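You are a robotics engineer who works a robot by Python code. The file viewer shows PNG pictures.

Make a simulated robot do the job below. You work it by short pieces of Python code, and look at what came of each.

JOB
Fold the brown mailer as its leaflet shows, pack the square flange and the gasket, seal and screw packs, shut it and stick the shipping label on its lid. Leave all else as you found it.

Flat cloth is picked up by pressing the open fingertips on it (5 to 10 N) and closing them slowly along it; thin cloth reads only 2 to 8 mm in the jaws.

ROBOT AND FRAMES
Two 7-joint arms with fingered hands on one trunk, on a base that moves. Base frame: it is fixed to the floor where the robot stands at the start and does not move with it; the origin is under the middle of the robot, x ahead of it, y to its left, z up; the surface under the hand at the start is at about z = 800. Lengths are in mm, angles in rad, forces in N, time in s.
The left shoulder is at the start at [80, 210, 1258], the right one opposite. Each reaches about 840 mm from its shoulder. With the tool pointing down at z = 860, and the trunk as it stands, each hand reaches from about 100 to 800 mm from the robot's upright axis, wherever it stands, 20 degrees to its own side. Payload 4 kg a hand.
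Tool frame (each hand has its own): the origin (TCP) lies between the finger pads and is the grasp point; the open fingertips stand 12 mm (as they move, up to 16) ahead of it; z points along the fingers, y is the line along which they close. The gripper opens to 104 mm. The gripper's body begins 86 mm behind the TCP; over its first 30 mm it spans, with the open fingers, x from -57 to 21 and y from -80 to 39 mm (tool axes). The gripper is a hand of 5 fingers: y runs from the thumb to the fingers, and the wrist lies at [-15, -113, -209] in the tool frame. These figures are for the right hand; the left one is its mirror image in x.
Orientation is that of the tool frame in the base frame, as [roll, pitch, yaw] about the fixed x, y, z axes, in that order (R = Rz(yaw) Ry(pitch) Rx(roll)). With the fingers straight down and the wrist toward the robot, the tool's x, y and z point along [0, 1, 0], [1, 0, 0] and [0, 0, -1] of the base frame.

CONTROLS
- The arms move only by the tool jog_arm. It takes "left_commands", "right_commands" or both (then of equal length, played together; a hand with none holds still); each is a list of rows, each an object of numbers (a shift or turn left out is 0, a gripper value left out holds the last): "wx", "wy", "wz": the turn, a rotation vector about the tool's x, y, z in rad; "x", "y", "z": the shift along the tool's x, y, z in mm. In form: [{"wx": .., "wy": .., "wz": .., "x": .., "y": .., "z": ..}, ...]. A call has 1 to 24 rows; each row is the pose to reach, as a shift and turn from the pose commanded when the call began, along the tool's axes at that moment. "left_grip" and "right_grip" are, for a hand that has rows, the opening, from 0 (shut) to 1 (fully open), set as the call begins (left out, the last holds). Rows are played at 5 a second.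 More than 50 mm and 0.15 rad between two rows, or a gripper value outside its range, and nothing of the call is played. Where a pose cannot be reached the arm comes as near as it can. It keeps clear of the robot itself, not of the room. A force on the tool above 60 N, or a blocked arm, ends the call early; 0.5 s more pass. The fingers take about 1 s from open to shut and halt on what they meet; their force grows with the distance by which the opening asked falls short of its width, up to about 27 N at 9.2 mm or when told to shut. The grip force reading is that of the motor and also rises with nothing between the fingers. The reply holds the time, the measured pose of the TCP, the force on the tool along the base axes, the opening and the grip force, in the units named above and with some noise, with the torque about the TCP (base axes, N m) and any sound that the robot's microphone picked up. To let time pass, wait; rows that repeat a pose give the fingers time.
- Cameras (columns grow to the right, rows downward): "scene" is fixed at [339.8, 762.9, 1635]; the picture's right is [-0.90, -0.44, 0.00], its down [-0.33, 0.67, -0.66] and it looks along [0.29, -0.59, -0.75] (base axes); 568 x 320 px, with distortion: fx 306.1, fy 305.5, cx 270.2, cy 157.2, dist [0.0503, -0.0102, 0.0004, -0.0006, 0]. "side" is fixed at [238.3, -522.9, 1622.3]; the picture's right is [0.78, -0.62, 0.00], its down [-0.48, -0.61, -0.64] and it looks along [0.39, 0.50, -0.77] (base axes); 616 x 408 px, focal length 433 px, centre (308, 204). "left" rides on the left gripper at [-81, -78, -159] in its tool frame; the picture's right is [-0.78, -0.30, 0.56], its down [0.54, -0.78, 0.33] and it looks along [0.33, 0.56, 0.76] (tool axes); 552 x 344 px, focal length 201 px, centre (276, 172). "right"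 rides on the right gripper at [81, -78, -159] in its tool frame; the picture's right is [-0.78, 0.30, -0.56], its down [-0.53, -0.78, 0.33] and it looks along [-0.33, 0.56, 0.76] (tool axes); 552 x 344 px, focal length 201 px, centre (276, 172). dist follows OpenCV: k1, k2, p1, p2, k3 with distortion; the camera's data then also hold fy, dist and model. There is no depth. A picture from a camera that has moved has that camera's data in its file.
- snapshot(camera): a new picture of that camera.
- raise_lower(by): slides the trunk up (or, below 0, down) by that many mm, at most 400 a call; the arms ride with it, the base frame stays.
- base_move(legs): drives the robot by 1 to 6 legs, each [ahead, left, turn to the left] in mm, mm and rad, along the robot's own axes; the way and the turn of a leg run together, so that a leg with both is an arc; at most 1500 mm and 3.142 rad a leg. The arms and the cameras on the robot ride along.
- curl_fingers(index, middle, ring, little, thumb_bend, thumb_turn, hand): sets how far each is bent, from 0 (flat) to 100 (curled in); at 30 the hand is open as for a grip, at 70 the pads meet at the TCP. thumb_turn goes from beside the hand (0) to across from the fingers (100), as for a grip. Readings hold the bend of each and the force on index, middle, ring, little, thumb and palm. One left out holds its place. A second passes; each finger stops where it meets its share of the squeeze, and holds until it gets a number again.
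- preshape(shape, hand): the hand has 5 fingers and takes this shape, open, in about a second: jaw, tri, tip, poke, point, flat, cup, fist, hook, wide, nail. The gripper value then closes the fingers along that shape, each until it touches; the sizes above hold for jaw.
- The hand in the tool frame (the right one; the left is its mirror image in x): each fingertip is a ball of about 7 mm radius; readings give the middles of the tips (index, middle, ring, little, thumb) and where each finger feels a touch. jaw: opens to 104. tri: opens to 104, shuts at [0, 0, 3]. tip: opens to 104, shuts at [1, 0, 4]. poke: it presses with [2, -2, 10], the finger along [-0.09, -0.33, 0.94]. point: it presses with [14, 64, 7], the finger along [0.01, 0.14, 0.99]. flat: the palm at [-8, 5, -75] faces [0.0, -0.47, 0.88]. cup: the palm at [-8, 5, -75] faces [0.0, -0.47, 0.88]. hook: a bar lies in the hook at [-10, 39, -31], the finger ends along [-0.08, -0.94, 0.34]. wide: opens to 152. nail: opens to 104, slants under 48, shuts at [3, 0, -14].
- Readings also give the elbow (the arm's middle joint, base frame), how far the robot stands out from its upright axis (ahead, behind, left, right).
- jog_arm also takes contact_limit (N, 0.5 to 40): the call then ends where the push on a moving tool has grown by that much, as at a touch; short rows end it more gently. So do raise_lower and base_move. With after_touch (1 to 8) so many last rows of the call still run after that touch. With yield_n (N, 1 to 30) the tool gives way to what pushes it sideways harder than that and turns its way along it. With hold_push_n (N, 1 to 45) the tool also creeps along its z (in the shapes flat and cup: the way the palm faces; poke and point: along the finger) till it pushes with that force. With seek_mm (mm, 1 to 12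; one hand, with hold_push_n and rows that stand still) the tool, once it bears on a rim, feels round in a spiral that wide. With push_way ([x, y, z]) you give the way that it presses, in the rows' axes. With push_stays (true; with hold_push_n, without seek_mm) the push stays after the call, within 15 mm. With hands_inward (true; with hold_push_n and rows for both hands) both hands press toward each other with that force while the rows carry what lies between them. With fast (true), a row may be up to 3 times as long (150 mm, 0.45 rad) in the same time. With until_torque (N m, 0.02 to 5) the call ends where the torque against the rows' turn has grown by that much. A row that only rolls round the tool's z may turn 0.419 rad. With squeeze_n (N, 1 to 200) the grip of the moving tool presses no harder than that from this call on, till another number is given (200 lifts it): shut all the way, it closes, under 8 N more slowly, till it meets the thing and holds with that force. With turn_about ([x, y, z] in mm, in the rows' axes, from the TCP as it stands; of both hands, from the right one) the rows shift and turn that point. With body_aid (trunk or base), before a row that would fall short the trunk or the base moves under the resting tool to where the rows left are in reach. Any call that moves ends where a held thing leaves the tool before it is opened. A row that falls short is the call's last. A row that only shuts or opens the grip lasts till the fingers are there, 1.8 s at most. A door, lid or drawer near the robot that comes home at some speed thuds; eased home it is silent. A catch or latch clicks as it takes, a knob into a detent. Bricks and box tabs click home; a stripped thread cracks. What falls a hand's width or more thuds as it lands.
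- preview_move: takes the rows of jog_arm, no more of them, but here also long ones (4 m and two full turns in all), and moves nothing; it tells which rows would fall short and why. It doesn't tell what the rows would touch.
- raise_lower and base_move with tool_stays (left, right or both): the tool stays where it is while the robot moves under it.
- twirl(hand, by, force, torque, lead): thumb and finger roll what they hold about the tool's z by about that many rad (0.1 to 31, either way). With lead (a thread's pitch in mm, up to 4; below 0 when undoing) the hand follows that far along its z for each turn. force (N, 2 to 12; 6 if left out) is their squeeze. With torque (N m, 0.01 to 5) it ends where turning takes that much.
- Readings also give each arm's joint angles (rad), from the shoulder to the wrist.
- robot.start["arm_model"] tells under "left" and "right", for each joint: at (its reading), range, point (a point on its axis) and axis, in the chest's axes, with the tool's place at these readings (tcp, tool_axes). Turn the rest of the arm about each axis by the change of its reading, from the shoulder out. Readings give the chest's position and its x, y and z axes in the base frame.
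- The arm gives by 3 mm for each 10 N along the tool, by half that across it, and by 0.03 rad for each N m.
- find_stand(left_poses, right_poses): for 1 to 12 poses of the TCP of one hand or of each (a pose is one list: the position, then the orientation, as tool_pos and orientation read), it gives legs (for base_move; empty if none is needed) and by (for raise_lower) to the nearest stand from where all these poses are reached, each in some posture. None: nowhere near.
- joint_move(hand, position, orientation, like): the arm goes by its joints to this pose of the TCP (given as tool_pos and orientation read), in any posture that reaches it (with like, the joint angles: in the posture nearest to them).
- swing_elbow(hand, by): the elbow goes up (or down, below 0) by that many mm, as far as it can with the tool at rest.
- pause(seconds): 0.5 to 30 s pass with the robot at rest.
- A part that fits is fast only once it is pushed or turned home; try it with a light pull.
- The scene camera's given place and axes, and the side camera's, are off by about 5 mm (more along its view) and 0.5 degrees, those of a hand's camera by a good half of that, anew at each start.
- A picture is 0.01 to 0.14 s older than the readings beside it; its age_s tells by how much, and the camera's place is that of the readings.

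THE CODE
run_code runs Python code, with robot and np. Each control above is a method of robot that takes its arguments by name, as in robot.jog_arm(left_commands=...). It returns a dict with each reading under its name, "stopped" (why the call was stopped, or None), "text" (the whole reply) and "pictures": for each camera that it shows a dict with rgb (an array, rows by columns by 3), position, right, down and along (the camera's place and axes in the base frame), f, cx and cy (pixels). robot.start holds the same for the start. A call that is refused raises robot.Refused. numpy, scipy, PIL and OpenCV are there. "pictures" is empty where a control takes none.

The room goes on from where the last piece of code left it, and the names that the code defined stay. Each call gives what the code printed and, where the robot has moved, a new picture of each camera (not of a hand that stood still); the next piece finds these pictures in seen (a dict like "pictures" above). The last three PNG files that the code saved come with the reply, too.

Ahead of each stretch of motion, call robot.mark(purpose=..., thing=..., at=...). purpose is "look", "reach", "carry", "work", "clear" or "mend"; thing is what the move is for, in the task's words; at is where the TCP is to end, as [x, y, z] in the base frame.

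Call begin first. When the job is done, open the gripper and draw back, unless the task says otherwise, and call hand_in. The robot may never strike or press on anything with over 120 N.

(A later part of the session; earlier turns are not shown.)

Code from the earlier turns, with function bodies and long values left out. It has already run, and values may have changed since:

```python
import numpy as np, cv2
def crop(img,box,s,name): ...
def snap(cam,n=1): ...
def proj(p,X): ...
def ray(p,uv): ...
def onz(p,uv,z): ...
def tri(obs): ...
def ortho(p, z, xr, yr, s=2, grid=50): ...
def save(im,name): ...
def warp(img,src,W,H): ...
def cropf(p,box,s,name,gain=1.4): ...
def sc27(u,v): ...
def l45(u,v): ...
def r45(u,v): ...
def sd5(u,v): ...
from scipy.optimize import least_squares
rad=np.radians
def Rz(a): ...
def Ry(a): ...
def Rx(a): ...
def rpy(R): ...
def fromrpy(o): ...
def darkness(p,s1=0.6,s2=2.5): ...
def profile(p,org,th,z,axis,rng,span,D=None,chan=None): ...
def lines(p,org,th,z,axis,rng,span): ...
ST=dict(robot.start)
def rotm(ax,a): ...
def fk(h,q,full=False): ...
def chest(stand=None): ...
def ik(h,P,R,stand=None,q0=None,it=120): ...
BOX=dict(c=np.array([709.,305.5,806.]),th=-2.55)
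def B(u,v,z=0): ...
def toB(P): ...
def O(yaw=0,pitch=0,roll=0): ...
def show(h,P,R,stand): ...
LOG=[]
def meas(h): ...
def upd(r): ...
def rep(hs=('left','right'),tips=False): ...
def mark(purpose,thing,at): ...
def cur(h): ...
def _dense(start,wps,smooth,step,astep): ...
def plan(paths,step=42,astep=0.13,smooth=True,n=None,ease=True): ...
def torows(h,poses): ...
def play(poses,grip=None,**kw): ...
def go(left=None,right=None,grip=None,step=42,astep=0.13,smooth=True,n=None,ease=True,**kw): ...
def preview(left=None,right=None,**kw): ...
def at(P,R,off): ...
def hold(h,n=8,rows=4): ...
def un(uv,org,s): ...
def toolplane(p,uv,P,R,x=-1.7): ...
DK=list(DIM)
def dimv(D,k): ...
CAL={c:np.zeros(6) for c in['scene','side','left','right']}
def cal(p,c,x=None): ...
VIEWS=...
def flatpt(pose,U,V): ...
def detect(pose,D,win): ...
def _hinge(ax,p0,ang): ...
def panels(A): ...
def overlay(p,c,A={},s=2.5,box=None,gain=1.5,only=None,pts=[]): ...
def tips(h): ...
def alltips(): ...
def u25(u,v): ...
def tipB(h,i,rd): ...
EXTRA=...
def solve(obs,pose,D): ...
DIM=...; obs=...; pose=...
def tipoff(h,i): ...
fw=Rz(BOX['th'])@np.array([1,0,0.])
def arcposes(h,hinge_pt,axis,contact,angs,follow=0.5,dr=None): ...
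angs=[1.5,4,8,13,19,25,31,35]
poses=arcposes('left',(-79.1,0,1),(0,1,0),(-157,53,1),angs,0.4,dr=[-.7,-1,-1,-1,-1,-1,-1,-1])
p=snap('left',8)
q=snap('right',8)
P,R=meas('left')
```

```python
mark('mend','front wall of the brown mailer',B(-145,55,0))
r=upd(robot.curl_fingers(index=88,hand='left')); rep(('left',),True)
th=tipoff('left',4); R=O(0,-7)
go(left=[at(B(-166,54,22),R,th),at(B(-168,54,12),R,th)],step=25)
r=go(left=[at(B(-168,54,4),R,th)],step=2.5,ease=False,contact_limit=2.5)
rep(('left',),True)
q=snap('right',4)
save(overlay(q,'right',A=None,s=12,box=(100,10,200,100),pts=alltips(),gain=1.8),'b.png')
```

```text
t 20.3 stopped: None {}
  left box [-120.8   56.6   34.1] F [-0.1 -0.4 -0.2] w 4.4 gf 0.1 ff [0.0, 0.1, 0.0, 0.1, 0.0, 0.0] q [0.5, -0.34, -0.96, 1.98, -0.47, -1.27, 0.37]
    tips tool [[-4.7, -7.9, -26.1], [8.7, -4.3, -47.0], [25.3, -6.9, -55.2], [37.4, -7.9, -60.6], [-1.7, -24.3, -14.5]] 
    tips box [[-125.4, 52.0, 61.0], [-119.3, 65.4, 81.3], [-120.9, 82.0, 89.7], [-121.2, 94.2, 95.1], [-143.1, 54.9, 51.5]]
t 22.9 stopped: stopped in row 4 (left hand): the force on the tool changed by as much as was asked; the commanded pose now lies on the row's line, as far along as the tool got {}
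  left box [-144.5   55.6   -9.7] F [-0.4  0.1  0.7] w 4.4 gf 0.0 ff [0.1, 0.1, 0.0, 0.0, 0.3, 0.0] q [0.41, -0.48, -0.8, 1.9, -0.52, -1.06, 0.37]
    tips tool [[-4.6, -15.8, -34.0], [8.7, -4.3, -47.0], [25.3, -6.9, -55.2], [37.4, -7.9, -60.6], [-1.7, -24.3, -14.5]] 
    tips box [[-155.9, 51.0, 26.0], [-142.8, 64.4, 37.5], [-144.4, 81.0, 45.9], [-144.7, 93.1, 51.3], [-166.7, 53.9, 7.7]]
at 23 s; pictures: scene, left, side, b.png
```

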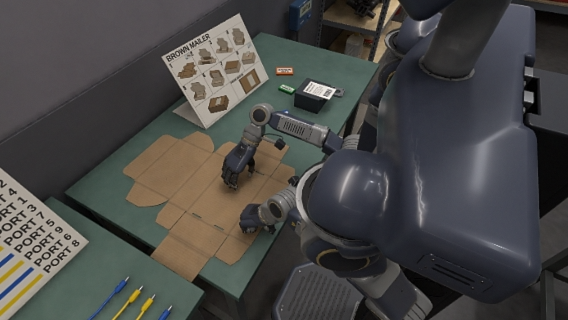

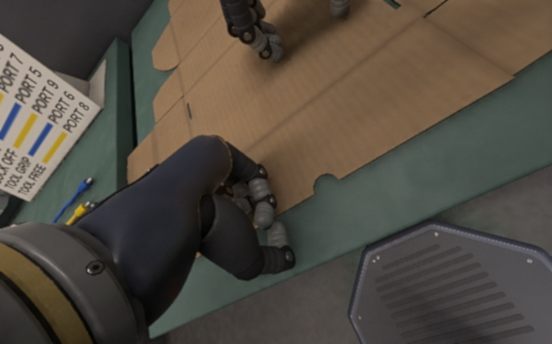

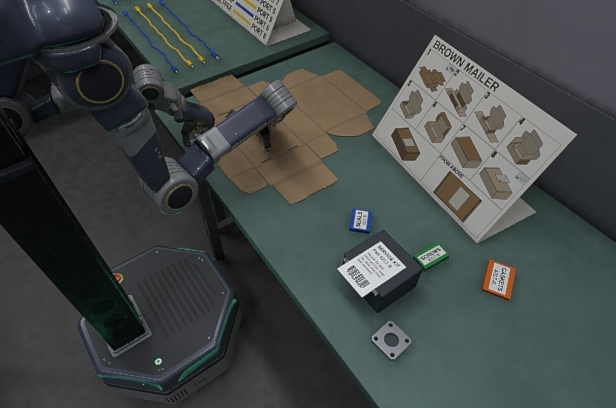

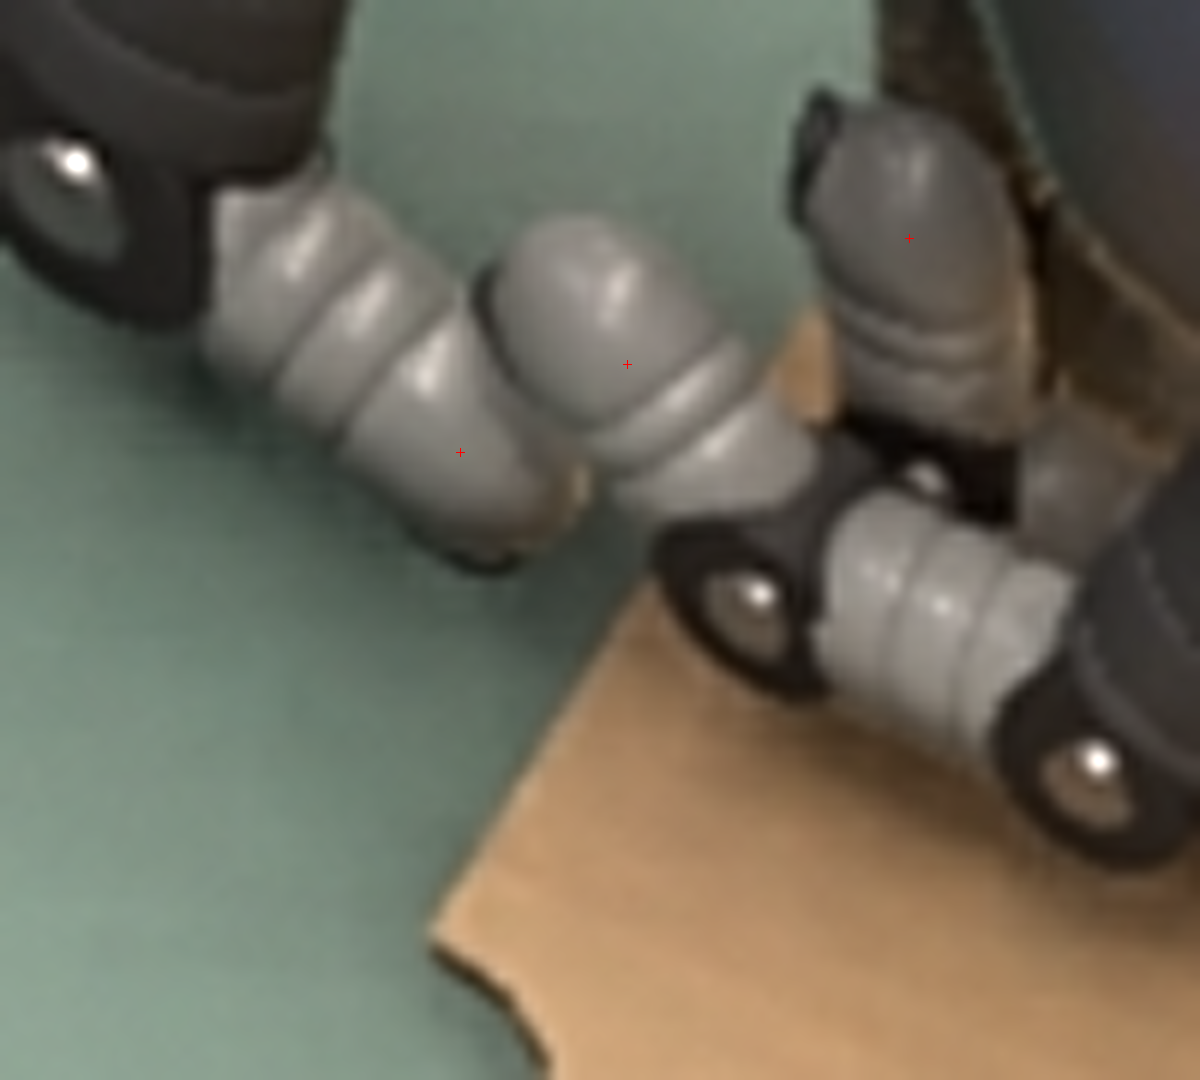

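```python
def slide(h,dirB,ds,n=3,down=(0,0,-1.)):
    P,R=meas(h); fw=Rz(BOX['th'])@np.array(dirB,float)
    return play({h:[(P+fw*d,R) for d in ds]},hold_push_n=n,push_way=[float(x) for x in R.T@Rz(BOX['th'])@np.array(down)])
r=slide('left',(1,0,0),[0,1.5,3,3,3]); rep(tips=False); print(tips('left')[4],ST['left_fingertips'][4]); print([l for l in r['text'].split('\n') if 'mean' in l or 'touch' in l])
r=slide('left',(1,0,0),[1.5,3,4.5,6,6,6,6]); rep(tips=False); print(tips('left')[4],ST['left_fingertips'][4]); print([l for l in r['text'].split('\n') if 'mean' in l or 'touch' in l])
q=snap('right',4); p=snap('left',4)
save(overlay(q,'right',A=None,s=12,box=(100,10,200,100),pts=alltips(),gain=1.8),'b.png')
save(overlay(p,'left',A=None,s=7,box=(200,130,380,290),pts=alltips(),gain=1.8),'a.png')
```

```text
t 24.0 stopped: None {}
  left box [-142.    55.5  -10.7] F [-1.5 -0.4  4.2] w 4.6 gf 1.7 ff [0.0, 0.1, 0.0, 0.0, 3.8, 0.0] q [0.42, -0.46, -0.81, 1.89, -0.51, -1.07, 0.37]
  right box [-10.8 -58.6  14.9] F [0.9 1.8 8.1] w 53.3 gf 0.5 ff [0.2, 0.5, 0.0, 0.1, 7.2, 0.0] q [-0.05, 0.24, -0.06, 1.47, 0.61, -1.46, -1.18]
[-164.2   53.2    8.5] [-2.3, -24.5, -16.3]
['left_mean force: [-1.37, 0.15, 3.65]', 'left_touch: [-, -, -, -, [2.4, -17.3, -8.6]]', 'right_mean force: [1.07, 1.66, 8.24]', 'right_touch: [-, [-7.0, 34.1, 12.2], -, -, [3.9, -34.8, 11.7]]']
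t 25.7 stopped: None {}
  left box [-137.    55.4   -9.6] F [-2.5 -0.5  4.1] w 4.8 gf 2.0 ff [0.0, 0.0, 0.0, 0.0, 4.8, 0.0] q [0.43, -0.44, -0.82, 1.88, -0.5, -1.08, 0.37]
  right box [-10.9 -58.6  14.9] F [1.  2.2 7.1] w 53.3 gf 0.3 ff [0.1, 0.6, 0.1, 0.1, 6.5, 0.1] q [-0.05, 0.24, -0.06, 1.47, 0.61, -1.46, -1.18]
[-159.8   53.1    8.5] [-2.3, -24.8, -15.2]
['left_mean force: [-2.89, 0.12, 3.15]', 'left_touch: [-, -, -, -, [-0.5, -18.3, -9.2]]', 'right_mean force: [0.72, 1.67, 7.61]', 'right_touch: [-, [-6.5, 34.3, 11.5], -, -, [4.4, -34.9, 12.2]]']
at 26 s; pictures: scene, left, side, b.png, a.png
```

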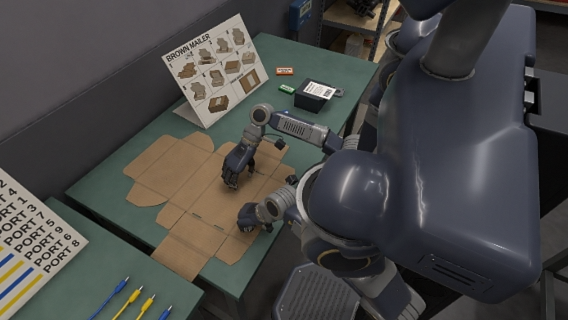

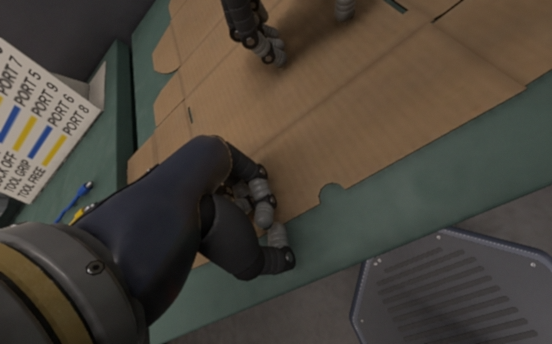

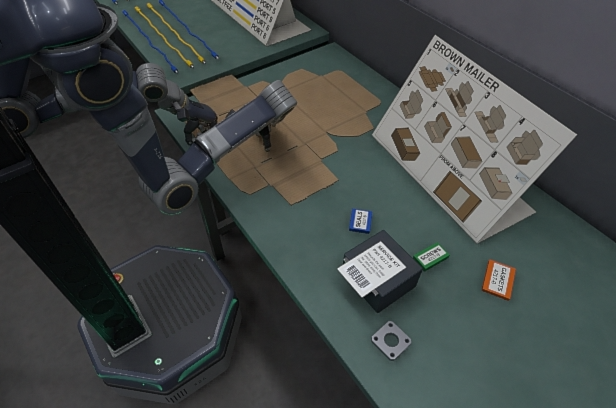

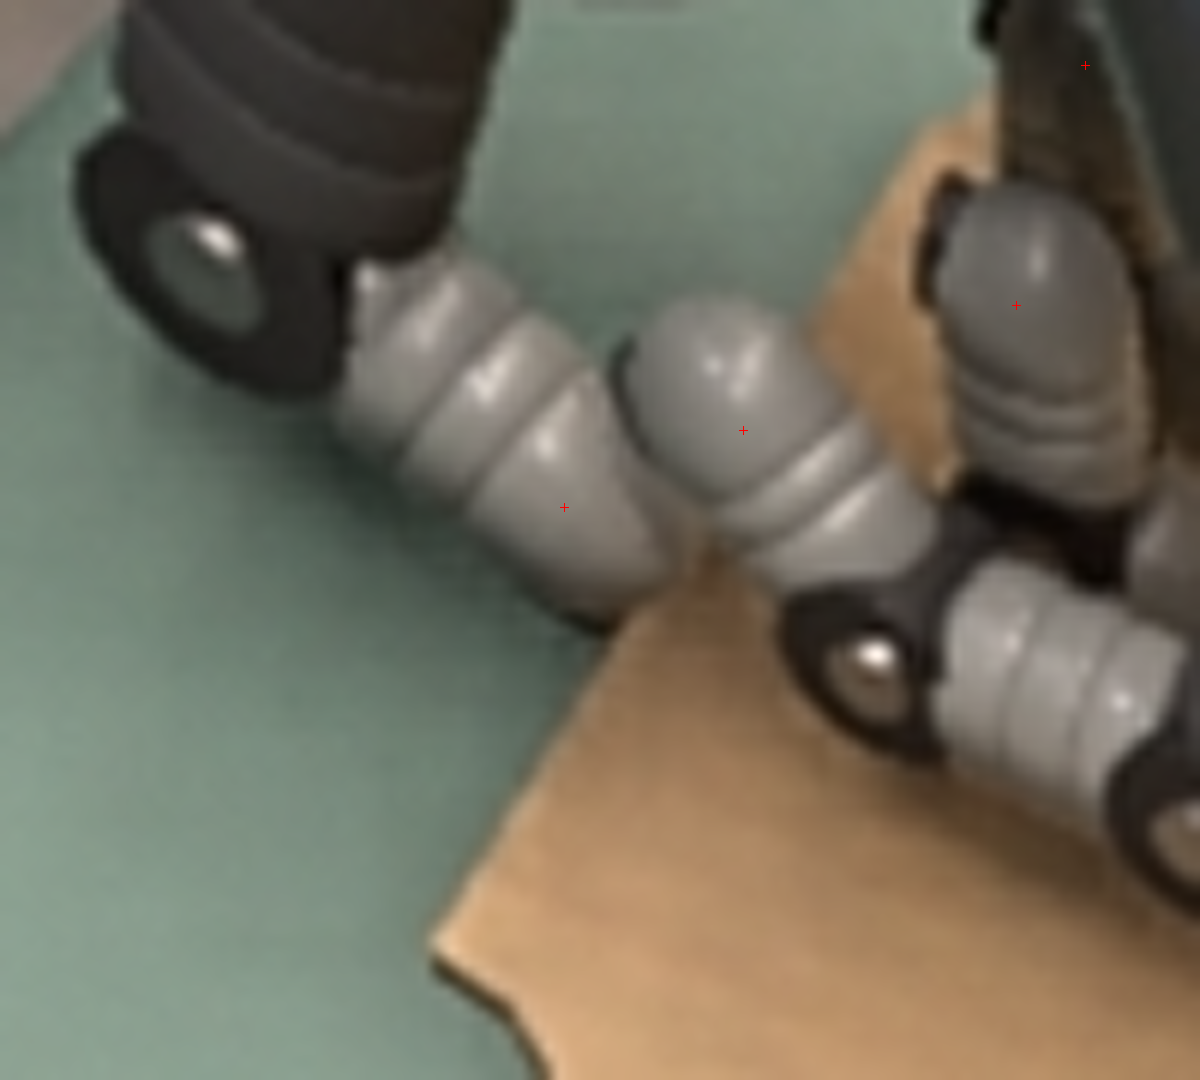

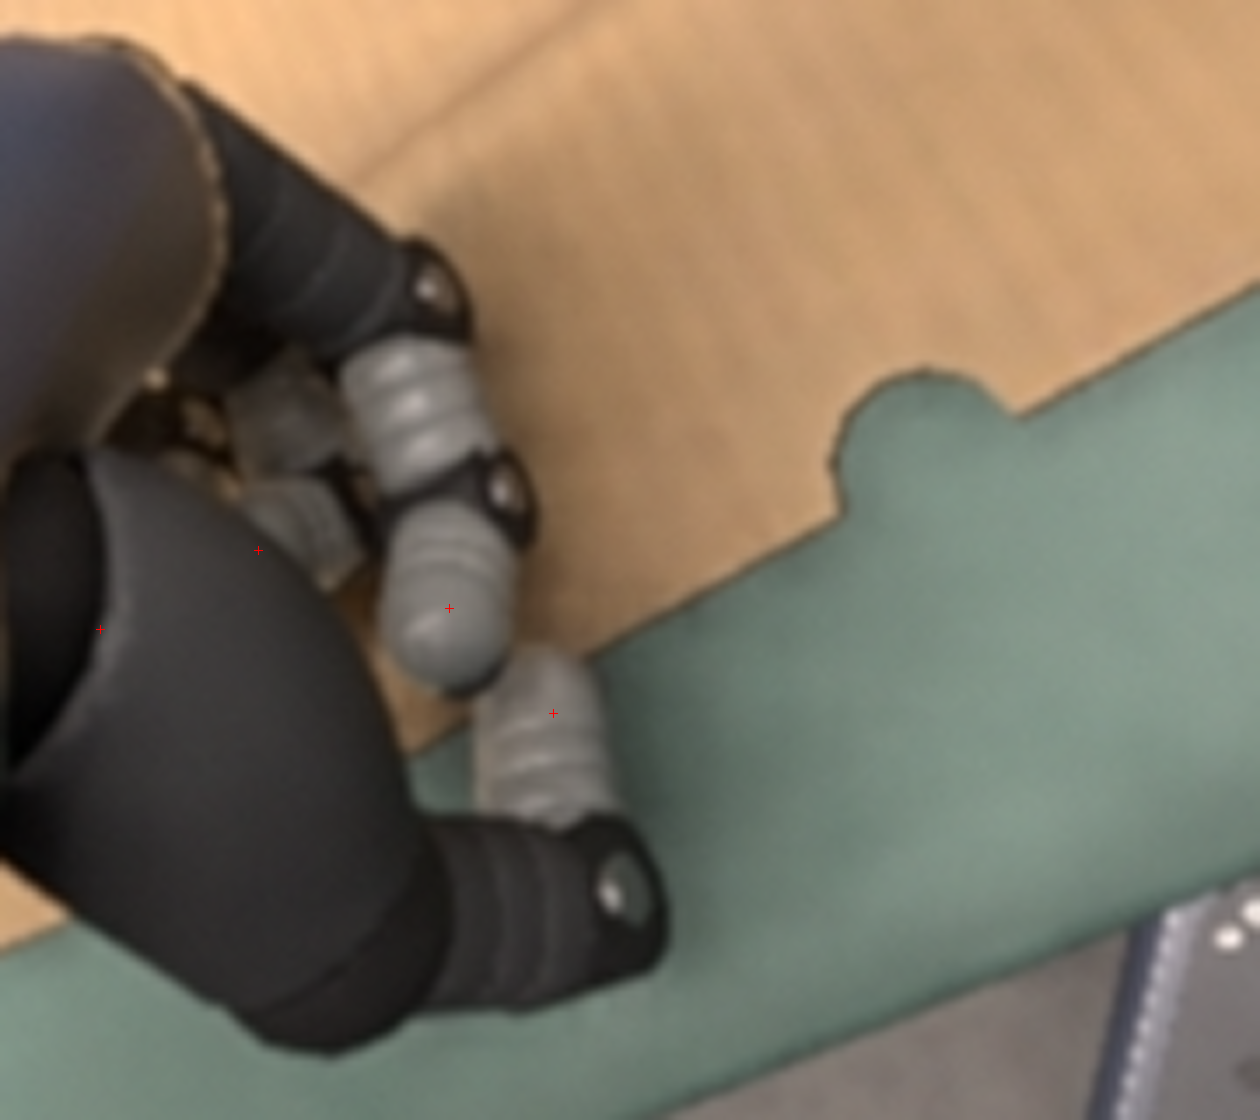

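```python
def info(h):
    print(' ',h,'thumb/index',tips(h)[4],tips(h)[0],'F',Rz(-BOX['th'])@np.array(LOG[-1].get(h+'_mean force',ST[h+'_force'])),'ff',ST[h+'_finger forces'],'touch',LOG[-1].get(h+'_touch'))
angs=[0.3,1.5,4,8,12,15,15,15]
poses=arcposes('left',(-78.5,0,1),(0,1,0),(-155,53,1),angs,0.5,dr=[-1,-1.3,-1.3,-1.3,-1.3,-1.3,-1.3,-1.3])
mark('work','front wall of the brown mailer',poses[-1][0])
r=play({'left':poses}); info('left'); info('right')
q=snap('right',4); p=snap('left',4)
save(overlay(q,'right',A=None,s=12,box=(100,0,200,110),pts=alltips(),gain=1.8),'b.png')
save(overlay(p,'left',A=dict(f=15),s=2.5,pts=alltips(),gain=1.6),'a.png')
```

```text
left thumb/index [-154.    53.9   27.3] [-140.7   51.5   43.2] F [-0.2  0.1  0. ] ff [0.0, 0.0, 0.0, 0.1, 0.0, 0.0] touch None
  right thumb/index [-19.1 -89.4  12.6] [ -7.3 -22.8  11.3] F [-0.1  1.7  8.9] ff [0.2, 0.4, 0.0, 0.0, 7.1, 0.0] touch [None, [-7.3, 33.7, 12.1], None, None, [4.2, -35.0, 11.7]]
at 27 s; pictures: scene, left, side, b.png, a.png
```

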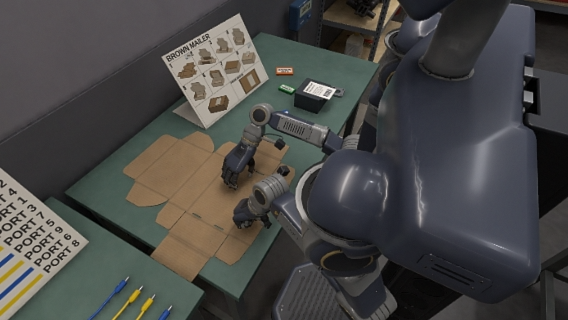

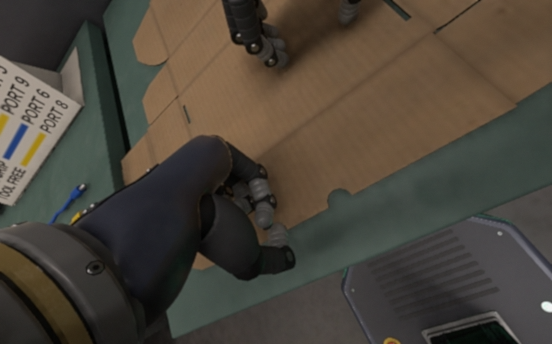

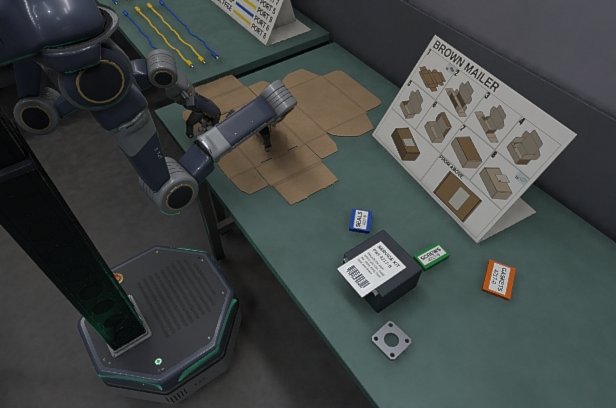

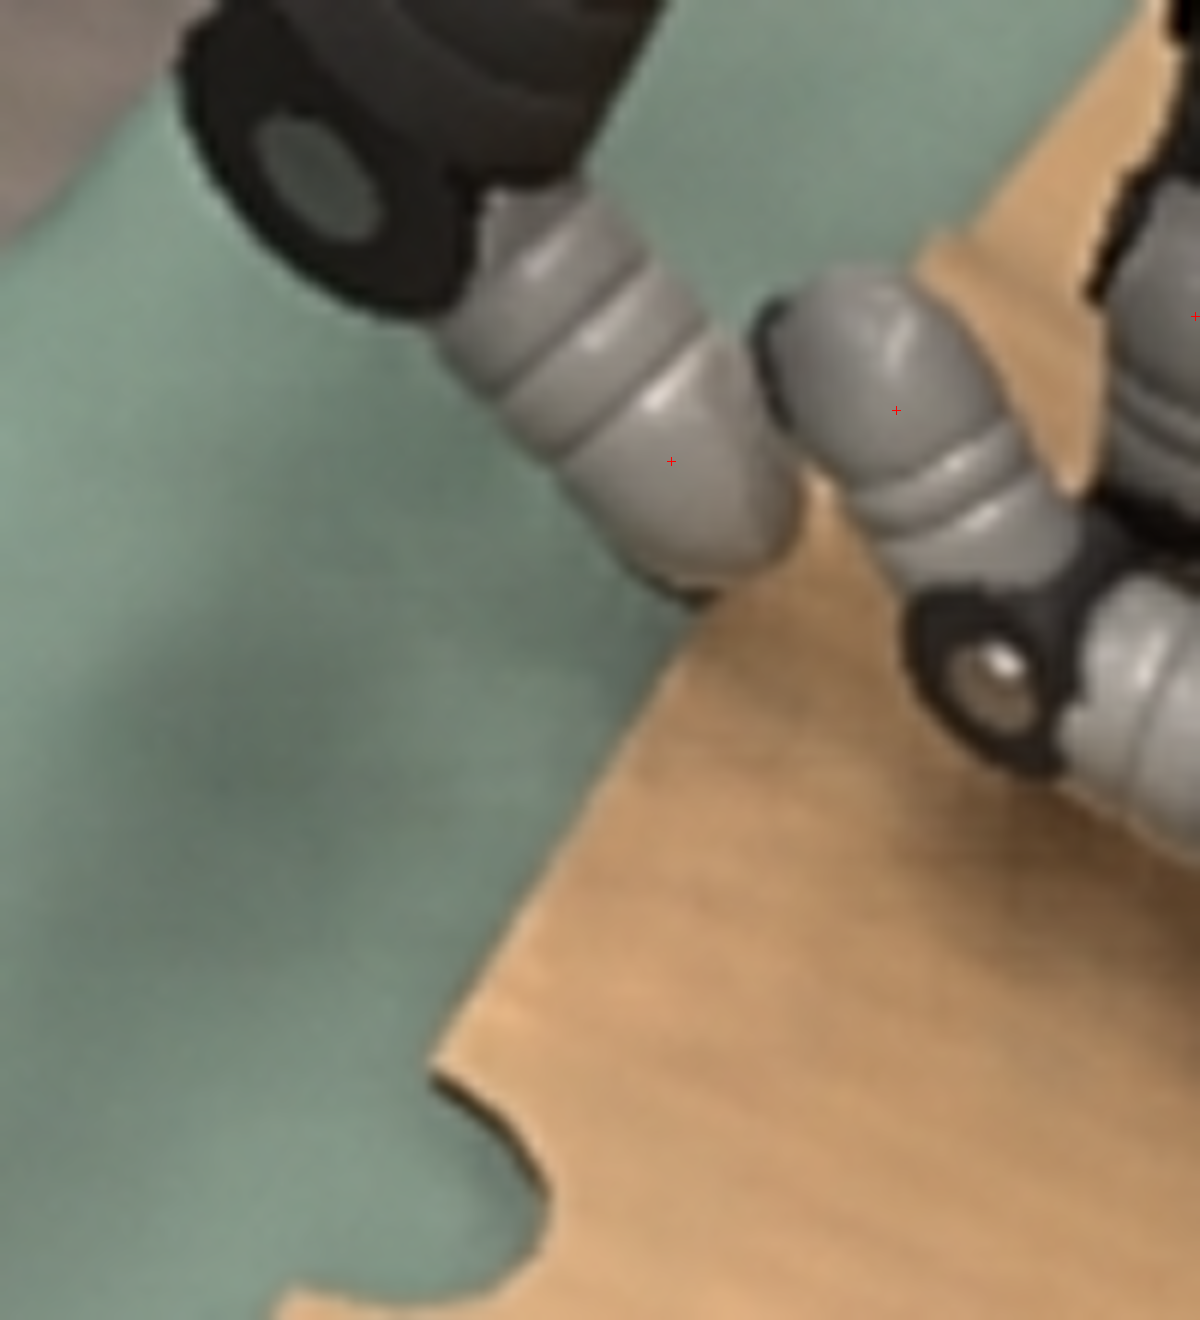

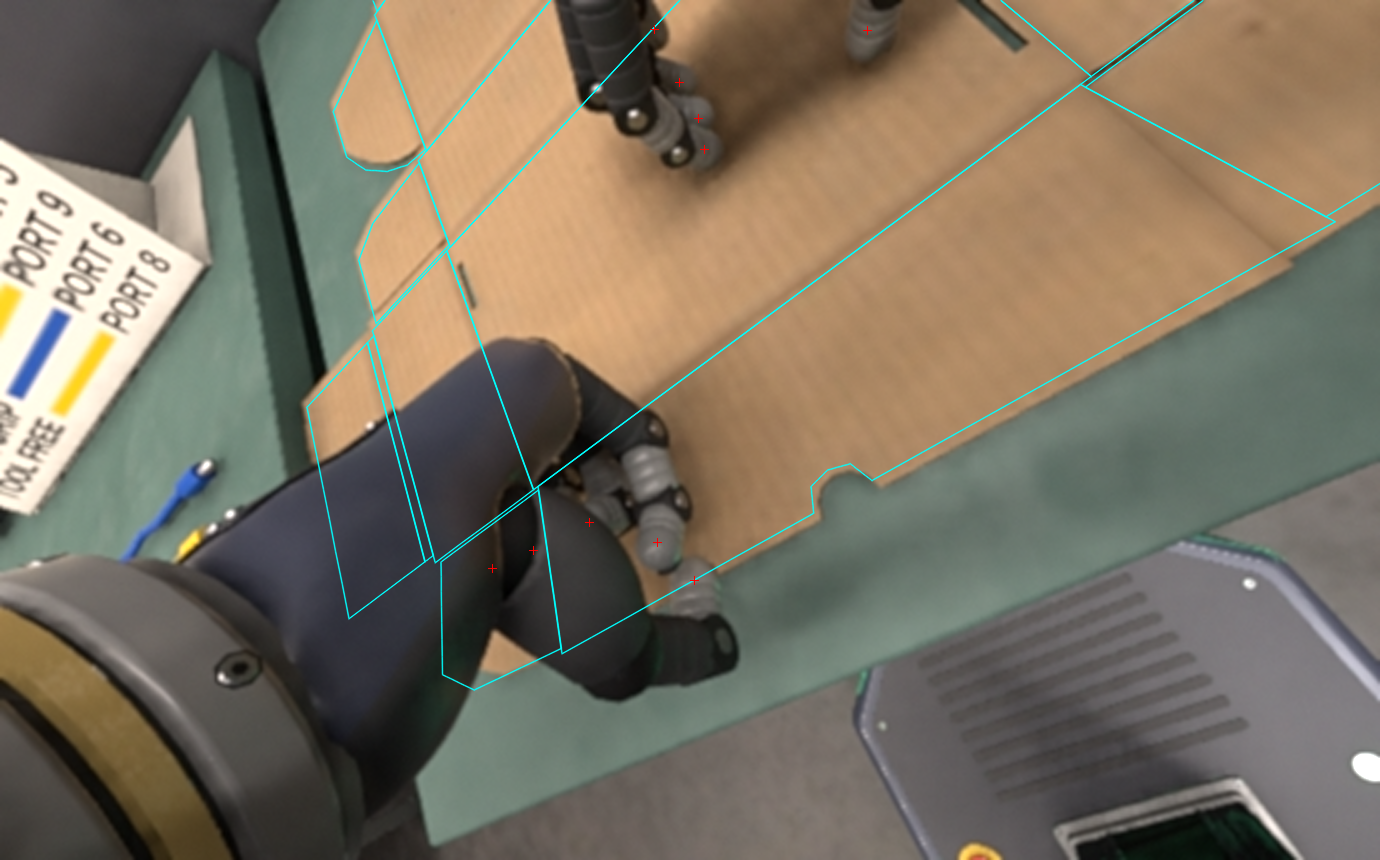

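```python
import inspect
def solve2(obs,pose,D,zc=802.0):
    cams=list(CAL); nv=len(VIEWS)
    def unpack(x): return x[:4],dict(zip(DK,x[4:12])),{c:x[12+6*i:18+6*i] for i,c in enumerate(cams)},x[36:].reshape(nv,6)
    vis=np.array([o[0] for o in obs]); UV=np.array([o[5] for o in obs])
    def res(x):
        ps,Dx,C,N=unpack(x); qs=[cal(p,c,C[c]+(N[i] if c in('left','right') else 0)) for i,(c,p) in enumerate(VIEWS)]
        pts=np.array([([[s*dimv(Dx,k),o-10],[s*dimv(Dx,k),o+10]] if ax=='U' else [[o-10,s*dimv(Dx,k)],[o+10,s*dimv(Dx,k)]]) for vi,ax,k,s,o,uv in obs])
        X=flatpt(ps,pts[...,0],pts[...,1]); E=np.zeros((len(obs),2,2))
        for i in range(nv):
            if (vis==i).any(): E[vis==i]=proj(qs[i],X[vis==i])
        t=E[:,1]-E[:,0]; t/=np.linalg.norm(t,axis=1)[:,None]; dd=UV-E[:,0]
        out=list((t[:,0]*dd[:,1]-t[:,1]*dd[:,0])/0.4)
        for c,p,X_,uv in EXTRA: out+=list((proj(cal(p,c,C[c]),X_)-uv)/2.0)
        for c in cams:
            sg=1 if c in('scene','side') else .55
            out+=list(C[c][:3]/(np.array([4,4,7])*sg))+list(C[c][3:]/(.4*sg))
        out+=list((N/[.5,.5,.5,.12,.12,.12]).ravel())
        out.append((ps[2]-zc)/0.3); out.append((Dx['sp']-Dx['sw']-7.3)/.1)
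        return np.array(out)
    x0=np.r_[pose,[D[k] for k in DK],np.concatenate([CAL[c] for c in cams]),np.zeros(6*nv)]
    s=least_squares(res,x0,loss='soft_l1'); ps,Dx,C,N=unpack(s.x); CAL.update(C)
    return ps,Dx,s.fun,N
pose,DIM,f,N=solve2(obs,pose,DIM)
obs=detect(pose,DIM,4); pose,DIM,f,N=solve2(obs,pose,DIM)
print(len(obs),np.round(pose,2).tolist(),{k:round(float(v),1) for k,v in DIM.items()},'med',np.median(np.abs(f[:len(obs)])))
print({c:np.round(v,2).tolist() for c,v in CAL.items()})
pose0=pose.copy(); VIEWS0=list(VIEWS); obs0=obs
def fitflat(views,pose,win=(8,4),keep=None):
    global VIEWS
    old=VIEWS; VIEWS=views; pose=np.array(pose,float)
    try:
        for w in win:
            ob=detect(pose,DIM,w)
            if keep: ob=[o for o in ob if keep(o)]
            def res(x):
                ps=[x[0],x[1],pose[2],x[2]]; out=[]
                for vi,ax,k,s,o,uv in ob:
                    wv=s*dimv(DIM,k); pts=np.array([[wv,o-10],[wv,o+10]]) if ax=='U' else np.array([[o-10,wv],[o+10,wv]])
                    e=proj(cal(views[vi][1],views[vi][0]),flatpt(ps,pts[:,0],pts[:,1])); t=e[1]-e[0]; t/=np.linalg.norm(t)
                    out.append((t[0]*(uv-e[0])[1]-t[1]*(uv-e[0])[0])/0.4)
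                return out
            s=least_squares(res,pose[[0,1,3]],loss='soft_l1'); pose[[0,1,3]]=s.x
    finally: VIEWS=old
    return pose,len(ob),float(np.median(np.abs(s.fun)))
S4={c:snap(c,6) for c in ['scene','side','left','right']}
for cs in (['scene','side'],['left'],['right'],['scene','side','left','right']):
    ps,n,m=fitflat([(c,S4[c]) for c in cs],pose0); print(cs,np.round(ps,2).tolist(),n,m)
```

```text
325 [717.56, 305.25, 802.05, -3.07] {'a': 79.2, 'b': 126.0, 'hb': 156.0, 'lid': 310.7, 'e': 122.8, 'sw': 203.2, 'sp': 210.5, 'd': 114.4} med 0.1663827983175198
{'scene': [-1.77, 0.62, 1.21, -0.03, -0.16, 0.26], 'side': [3.49, 3.21, 0.11, 0.06, 0.31, 0.01], 'left': [2.13, -2.08, 5.13, -0.32, -0.01, 0.05], 'right': [1.39, 0.72, -5.04, -0.08, -0.21, -0.12]}
['scene', 'side'] [719.68, 305.27, 802.05, -3.66] 74 0.16584368707944067
['left'] [718.55, 304.64, 802.05, -3.62] 20 0.29056178240112723
['right'] [719.57, 305.63, 802.05, -3.52] 19 0.21048271589967638
['scene', 'side', 'left', 'right'] [719.3, 305.28, 802.05, -3.64] 111 0.36896705808282526
at 27 s; pictures: none, as the robot has not moved
```

```python
def setpose(ps): BOX.update(c=np.array([ps[0],ps[1],800.0]),th=float(ps[3]))
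pose=ps.copy(); setpose(pose)
RL_=O(0,28); thg=np.array([0,-34.,3.])
Lw=[at(B(-172,45,32),O(0,10),thg),at(B(-168,45,20),RL_,thg)]
Rw=[(B(-8,-50,24),O(77,0)),(B(-5,-20,20),O(80,0))]
preview(left=Lw,right=Rw)
mark('mend','hold the brown mailer down',B(-5,-20,14))
r=go(left=Lw,right=Rw,grip=dict(left=0.52,right=1.0),step=20); rep(tips=True)
```

```text
7 rows; every row is in reach
left fingertips at the last pose, as now bent (base frame): [[552.0, 357.0, 861.0], [558.0, 369.0, 878.0], [552.0, 386.0, 884.0], [549.0, 398.0, 889.0], [554.0, 359.0, 840.0]]
right fingertips at the last pose, as now bent (base frame): [[713.0, 320.0, 811.0], [729.0, 316.0, 811.0], [745.0, 315.0, 815.0], [761.0, 312.0, 827.0], [702.0, 254.0, 812.0]]
t 30.0 stopped: None {}
  left box [-140.7   45.6   38.8] F [ 0.3 -0.1 -0.8] w 54.1 gf 0.1 ff [0.0, 0.0, 0.1, 0.0, 0.1, 0.1] q [0.19, -0.79, -0.61, 1.87, -1.74, -0.39, 1.45]
    tips tool [[-0.9, 33.8, -9.0], [8.7, -4.3, -47.0], [25.3, -6.9, -55.2], [37.4, -7.9, -60.6], [0.6, -34.6, -9.6]] 
    tips box [[-115.0, 44.7, 62.5], [-166.4, 54.3, 78.4], [-172.5, 70.9, 84.4], [-175.9, 83.0, 88.7], [-175.8, 46.2, 31.2]]
  right box [ -7.  -20.   13.8] F [ 0.7 -0.9  0.6] w 99.4 gf 0.0 ff [0.0, 0.1, 0.0, 0.0, 0.0, 0.1] q [-0.12, 0.32, -0.1, 1.38, 0.62, -1.43, -1.15]
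    tips tool [[6.4, 57.4, 2.2], [-10.3, 59.4, 3.6], [-28.6, 60.2, 0.1], [-41.9, 53.9, -17.8], [0.6, -58.7, 1.6]] 
    tips box [[-3.5, 37.7, 11.5], [13.3, 36.8, 10.0], [31.5, 34.4, 13.4], [43.6, 25.9, 31.3], [-17.8, -77.7, 12.4]]
at 30 s; pictures: scene, right, left, side
```

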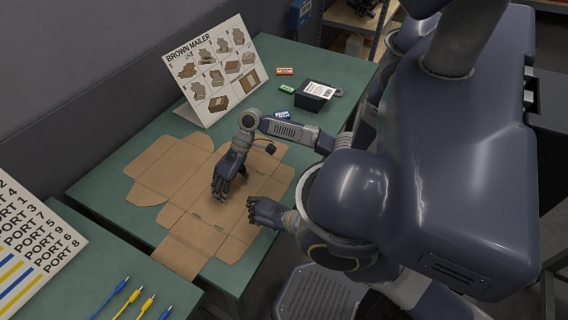

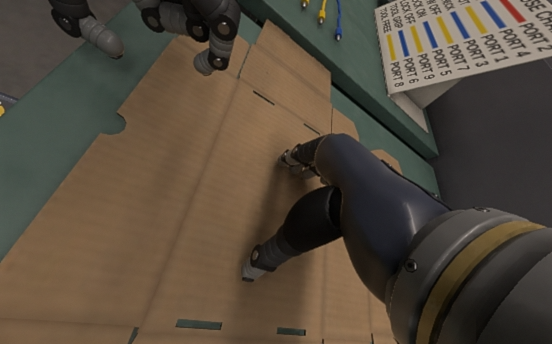

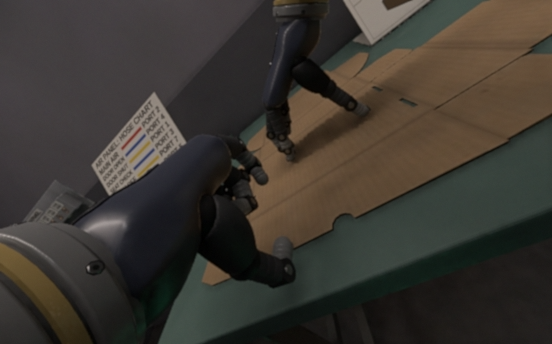

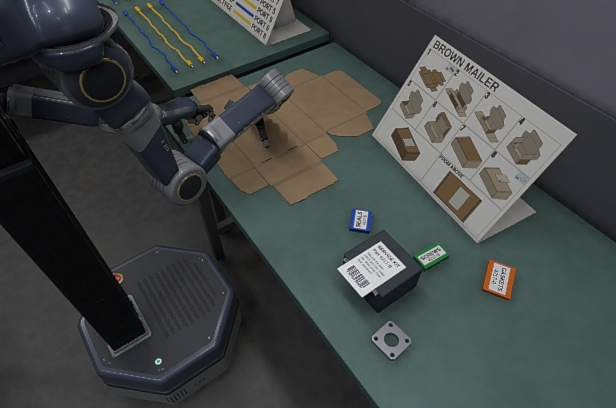

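```python
r=hold('right',22,6); info('right'); print(ST['right_fingertips'])
S={c:snap(c,5) for c in ['scene','side','left','right']}
ps,n,m=fitflat([(c,S[c]) for c in S],pose); print(np.round(ps,2).tolist(),n,m)
save(overlay(S['right'],'right',A=None,s=9,box=(30,0,170,110),pts=alltips(),gain=1.8),'b.png')
save(overlay(S['left'],'left',A=None,s=9,box=(220,200,340,310),pts=alltips(),gain=2.2),'a.png')
```

```text
right thumb/index [-15.8 -78.2   9.3] [-2.4 38.4 10.7] F [-1.5 -2.4 15. ] ff [0.1, 19.1, 0.0, 0.0, 3.6, 0.0] touch [None, [-8.1, 61.0, 11.5], None, None, [0.1, -59.8, 6.8]]
[[6.4, 57.4, 2.2], [-9.7, 59.2, 2.5], [-28.6, 60.2, 0.1], [-42.1, 54.7, -17.9], [-0.2, -59.8, 0.0]]
[720.6, 305.03, 802.05, -3.56] 125 0.5231693771321705
at 31 s; pictures: scene, side, b.png, a.png
```

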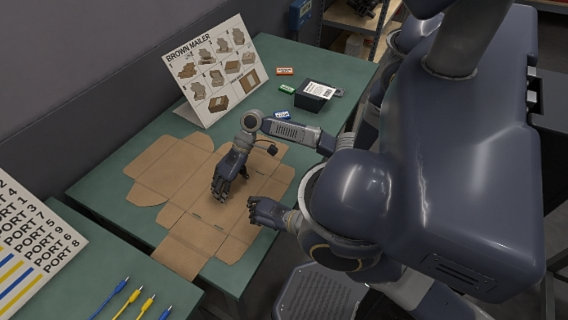

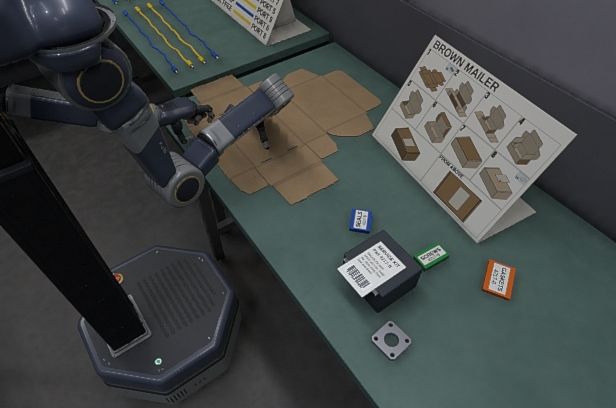

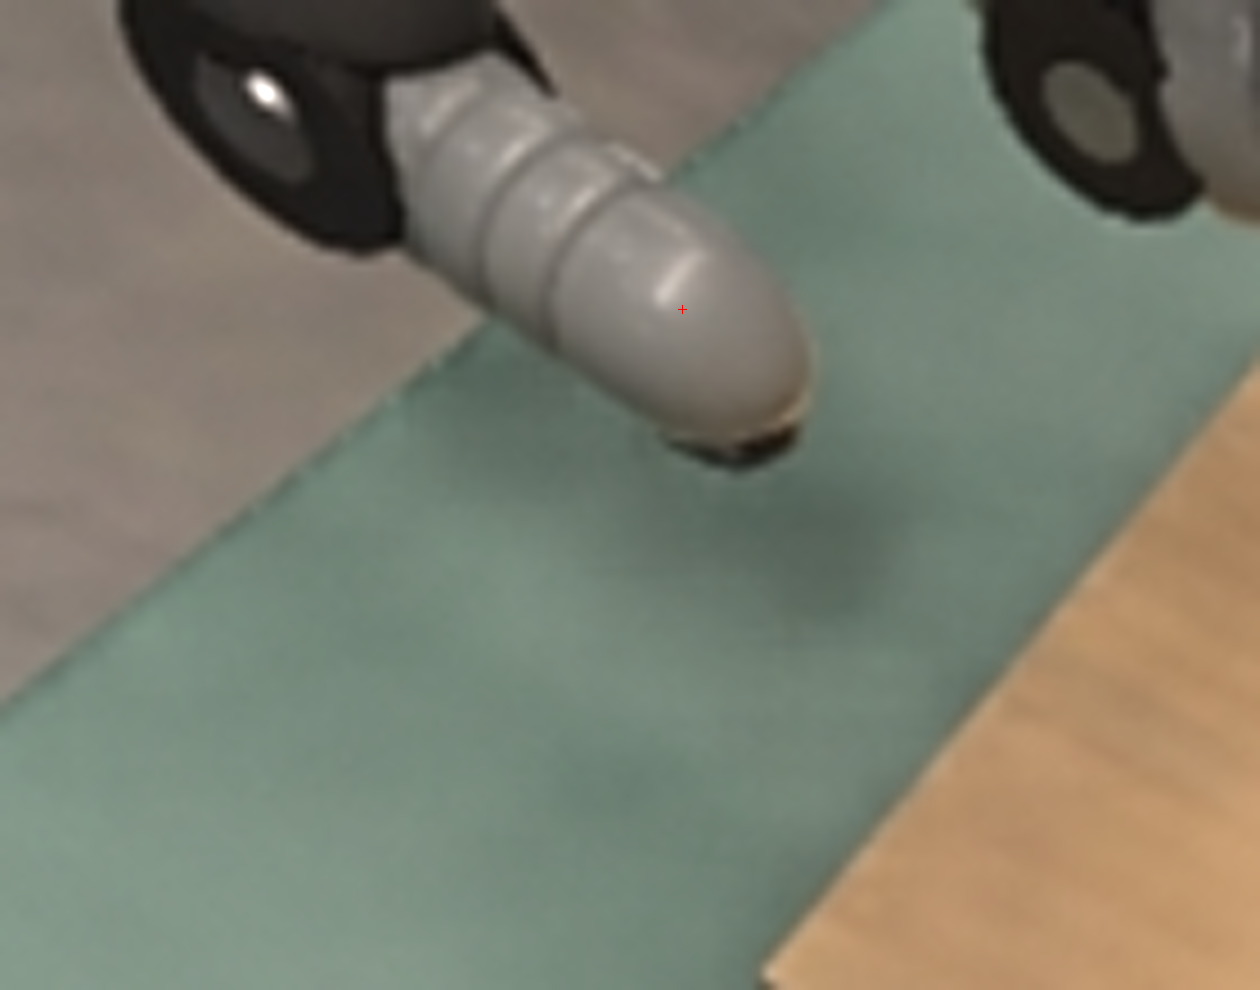

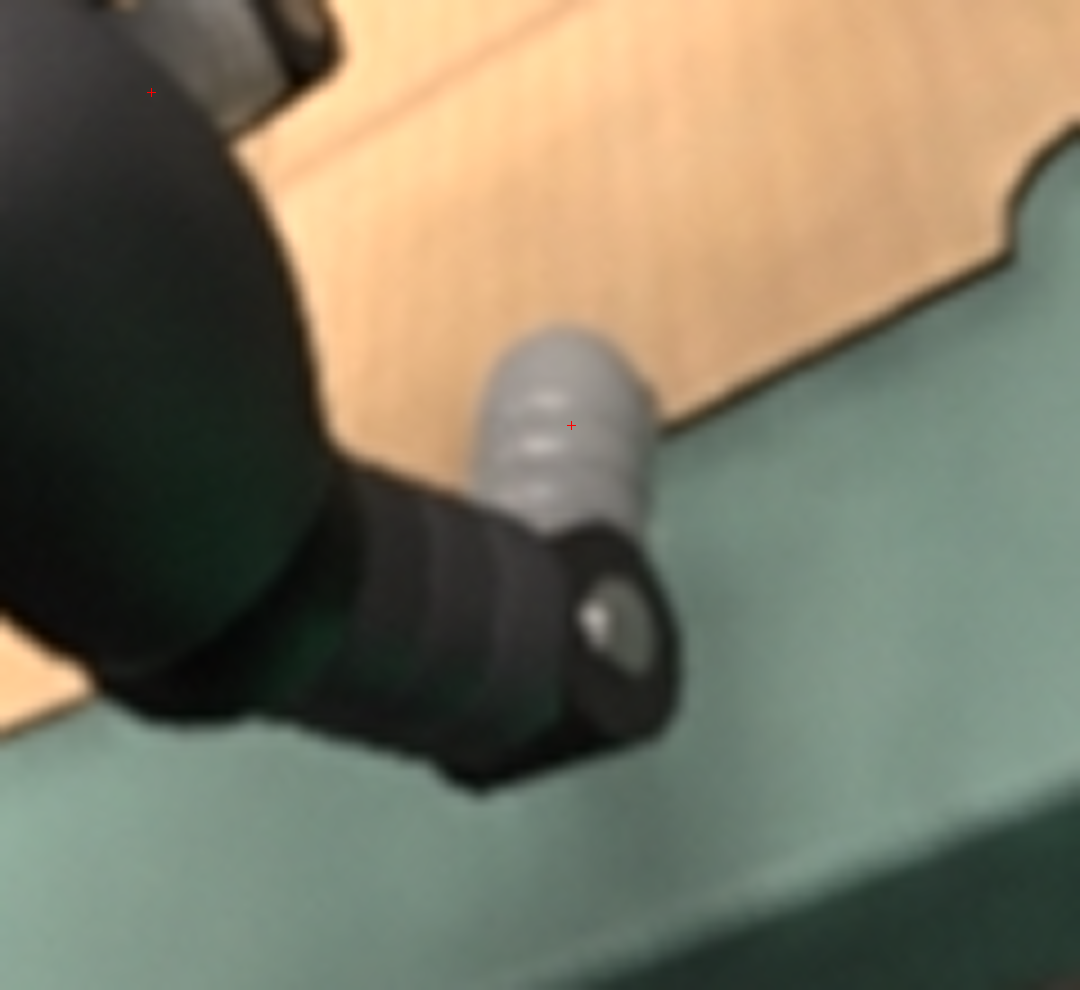

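```python
pose=ps.copy(); setpose(pose)
P,R=meas('left'); print('IP',toolplane(cal(S['left'],'left'),un((625,625),(220,200),9),P,R,-8),ST['left_fingertips'][4])
thg=np.array([0.5,-47.,-2.5]); R=O(0,12)
mark('reach','front wall of the brown mailer',at(B(-165,42,10),R,thg)[0])
r=go(left=[at(B(-167,42,17),R,thg)],grip=dict(left=0.78),step=15,n=4); info('left')
th=tipoff('left',4); print(th)
r=go(left=[at(B(-165,42,6),R,th)],step=2.5,ease=False,contact_limit=2.5); info('left'); info('right')
p=snap('left',4); q=snap('right',4)
save(overlay(q,'right',A=None,s=9,box=(50,0,190,110),pts=alltips(),gain=1.8),'b.png')
```

```text
IP [ -8.  -54.1 -26.2] [0.6, -34.6, -9.6]
  left thumb/index [-166.6   41.6   10.8] [-73.2  41.8  29.7] F [-0.7 -0.   0.3] ff [0.0, 0.0, 0.0, 0.1, 0.0, 0.0] touch None
[  0.5 -48.5   2.7]
  left thumb/index [-166.4   42.8    8.6] [-72.4  41.3  27. ] F [0.4 0.  2.2] ff [0.1, 0.0, 0.0, 0.1, 2.4, 0.0] touch [None, None, None, None, [-3.2, -55.0, 11.2]]
  right thumb/index [-20.2 -81.6  10. ] [-5.5 38.1 12.5] F [-3.5 -5.5 21.3] ff [0.1, 20.0, 0.0, 0.0, 1.0, 0.0] touch [None, [-7.4, 61.9, 11.6], None, None, [0.4, -62.8, 6.4]]
at 35 s; pictures: scene, left, side, b.png
```

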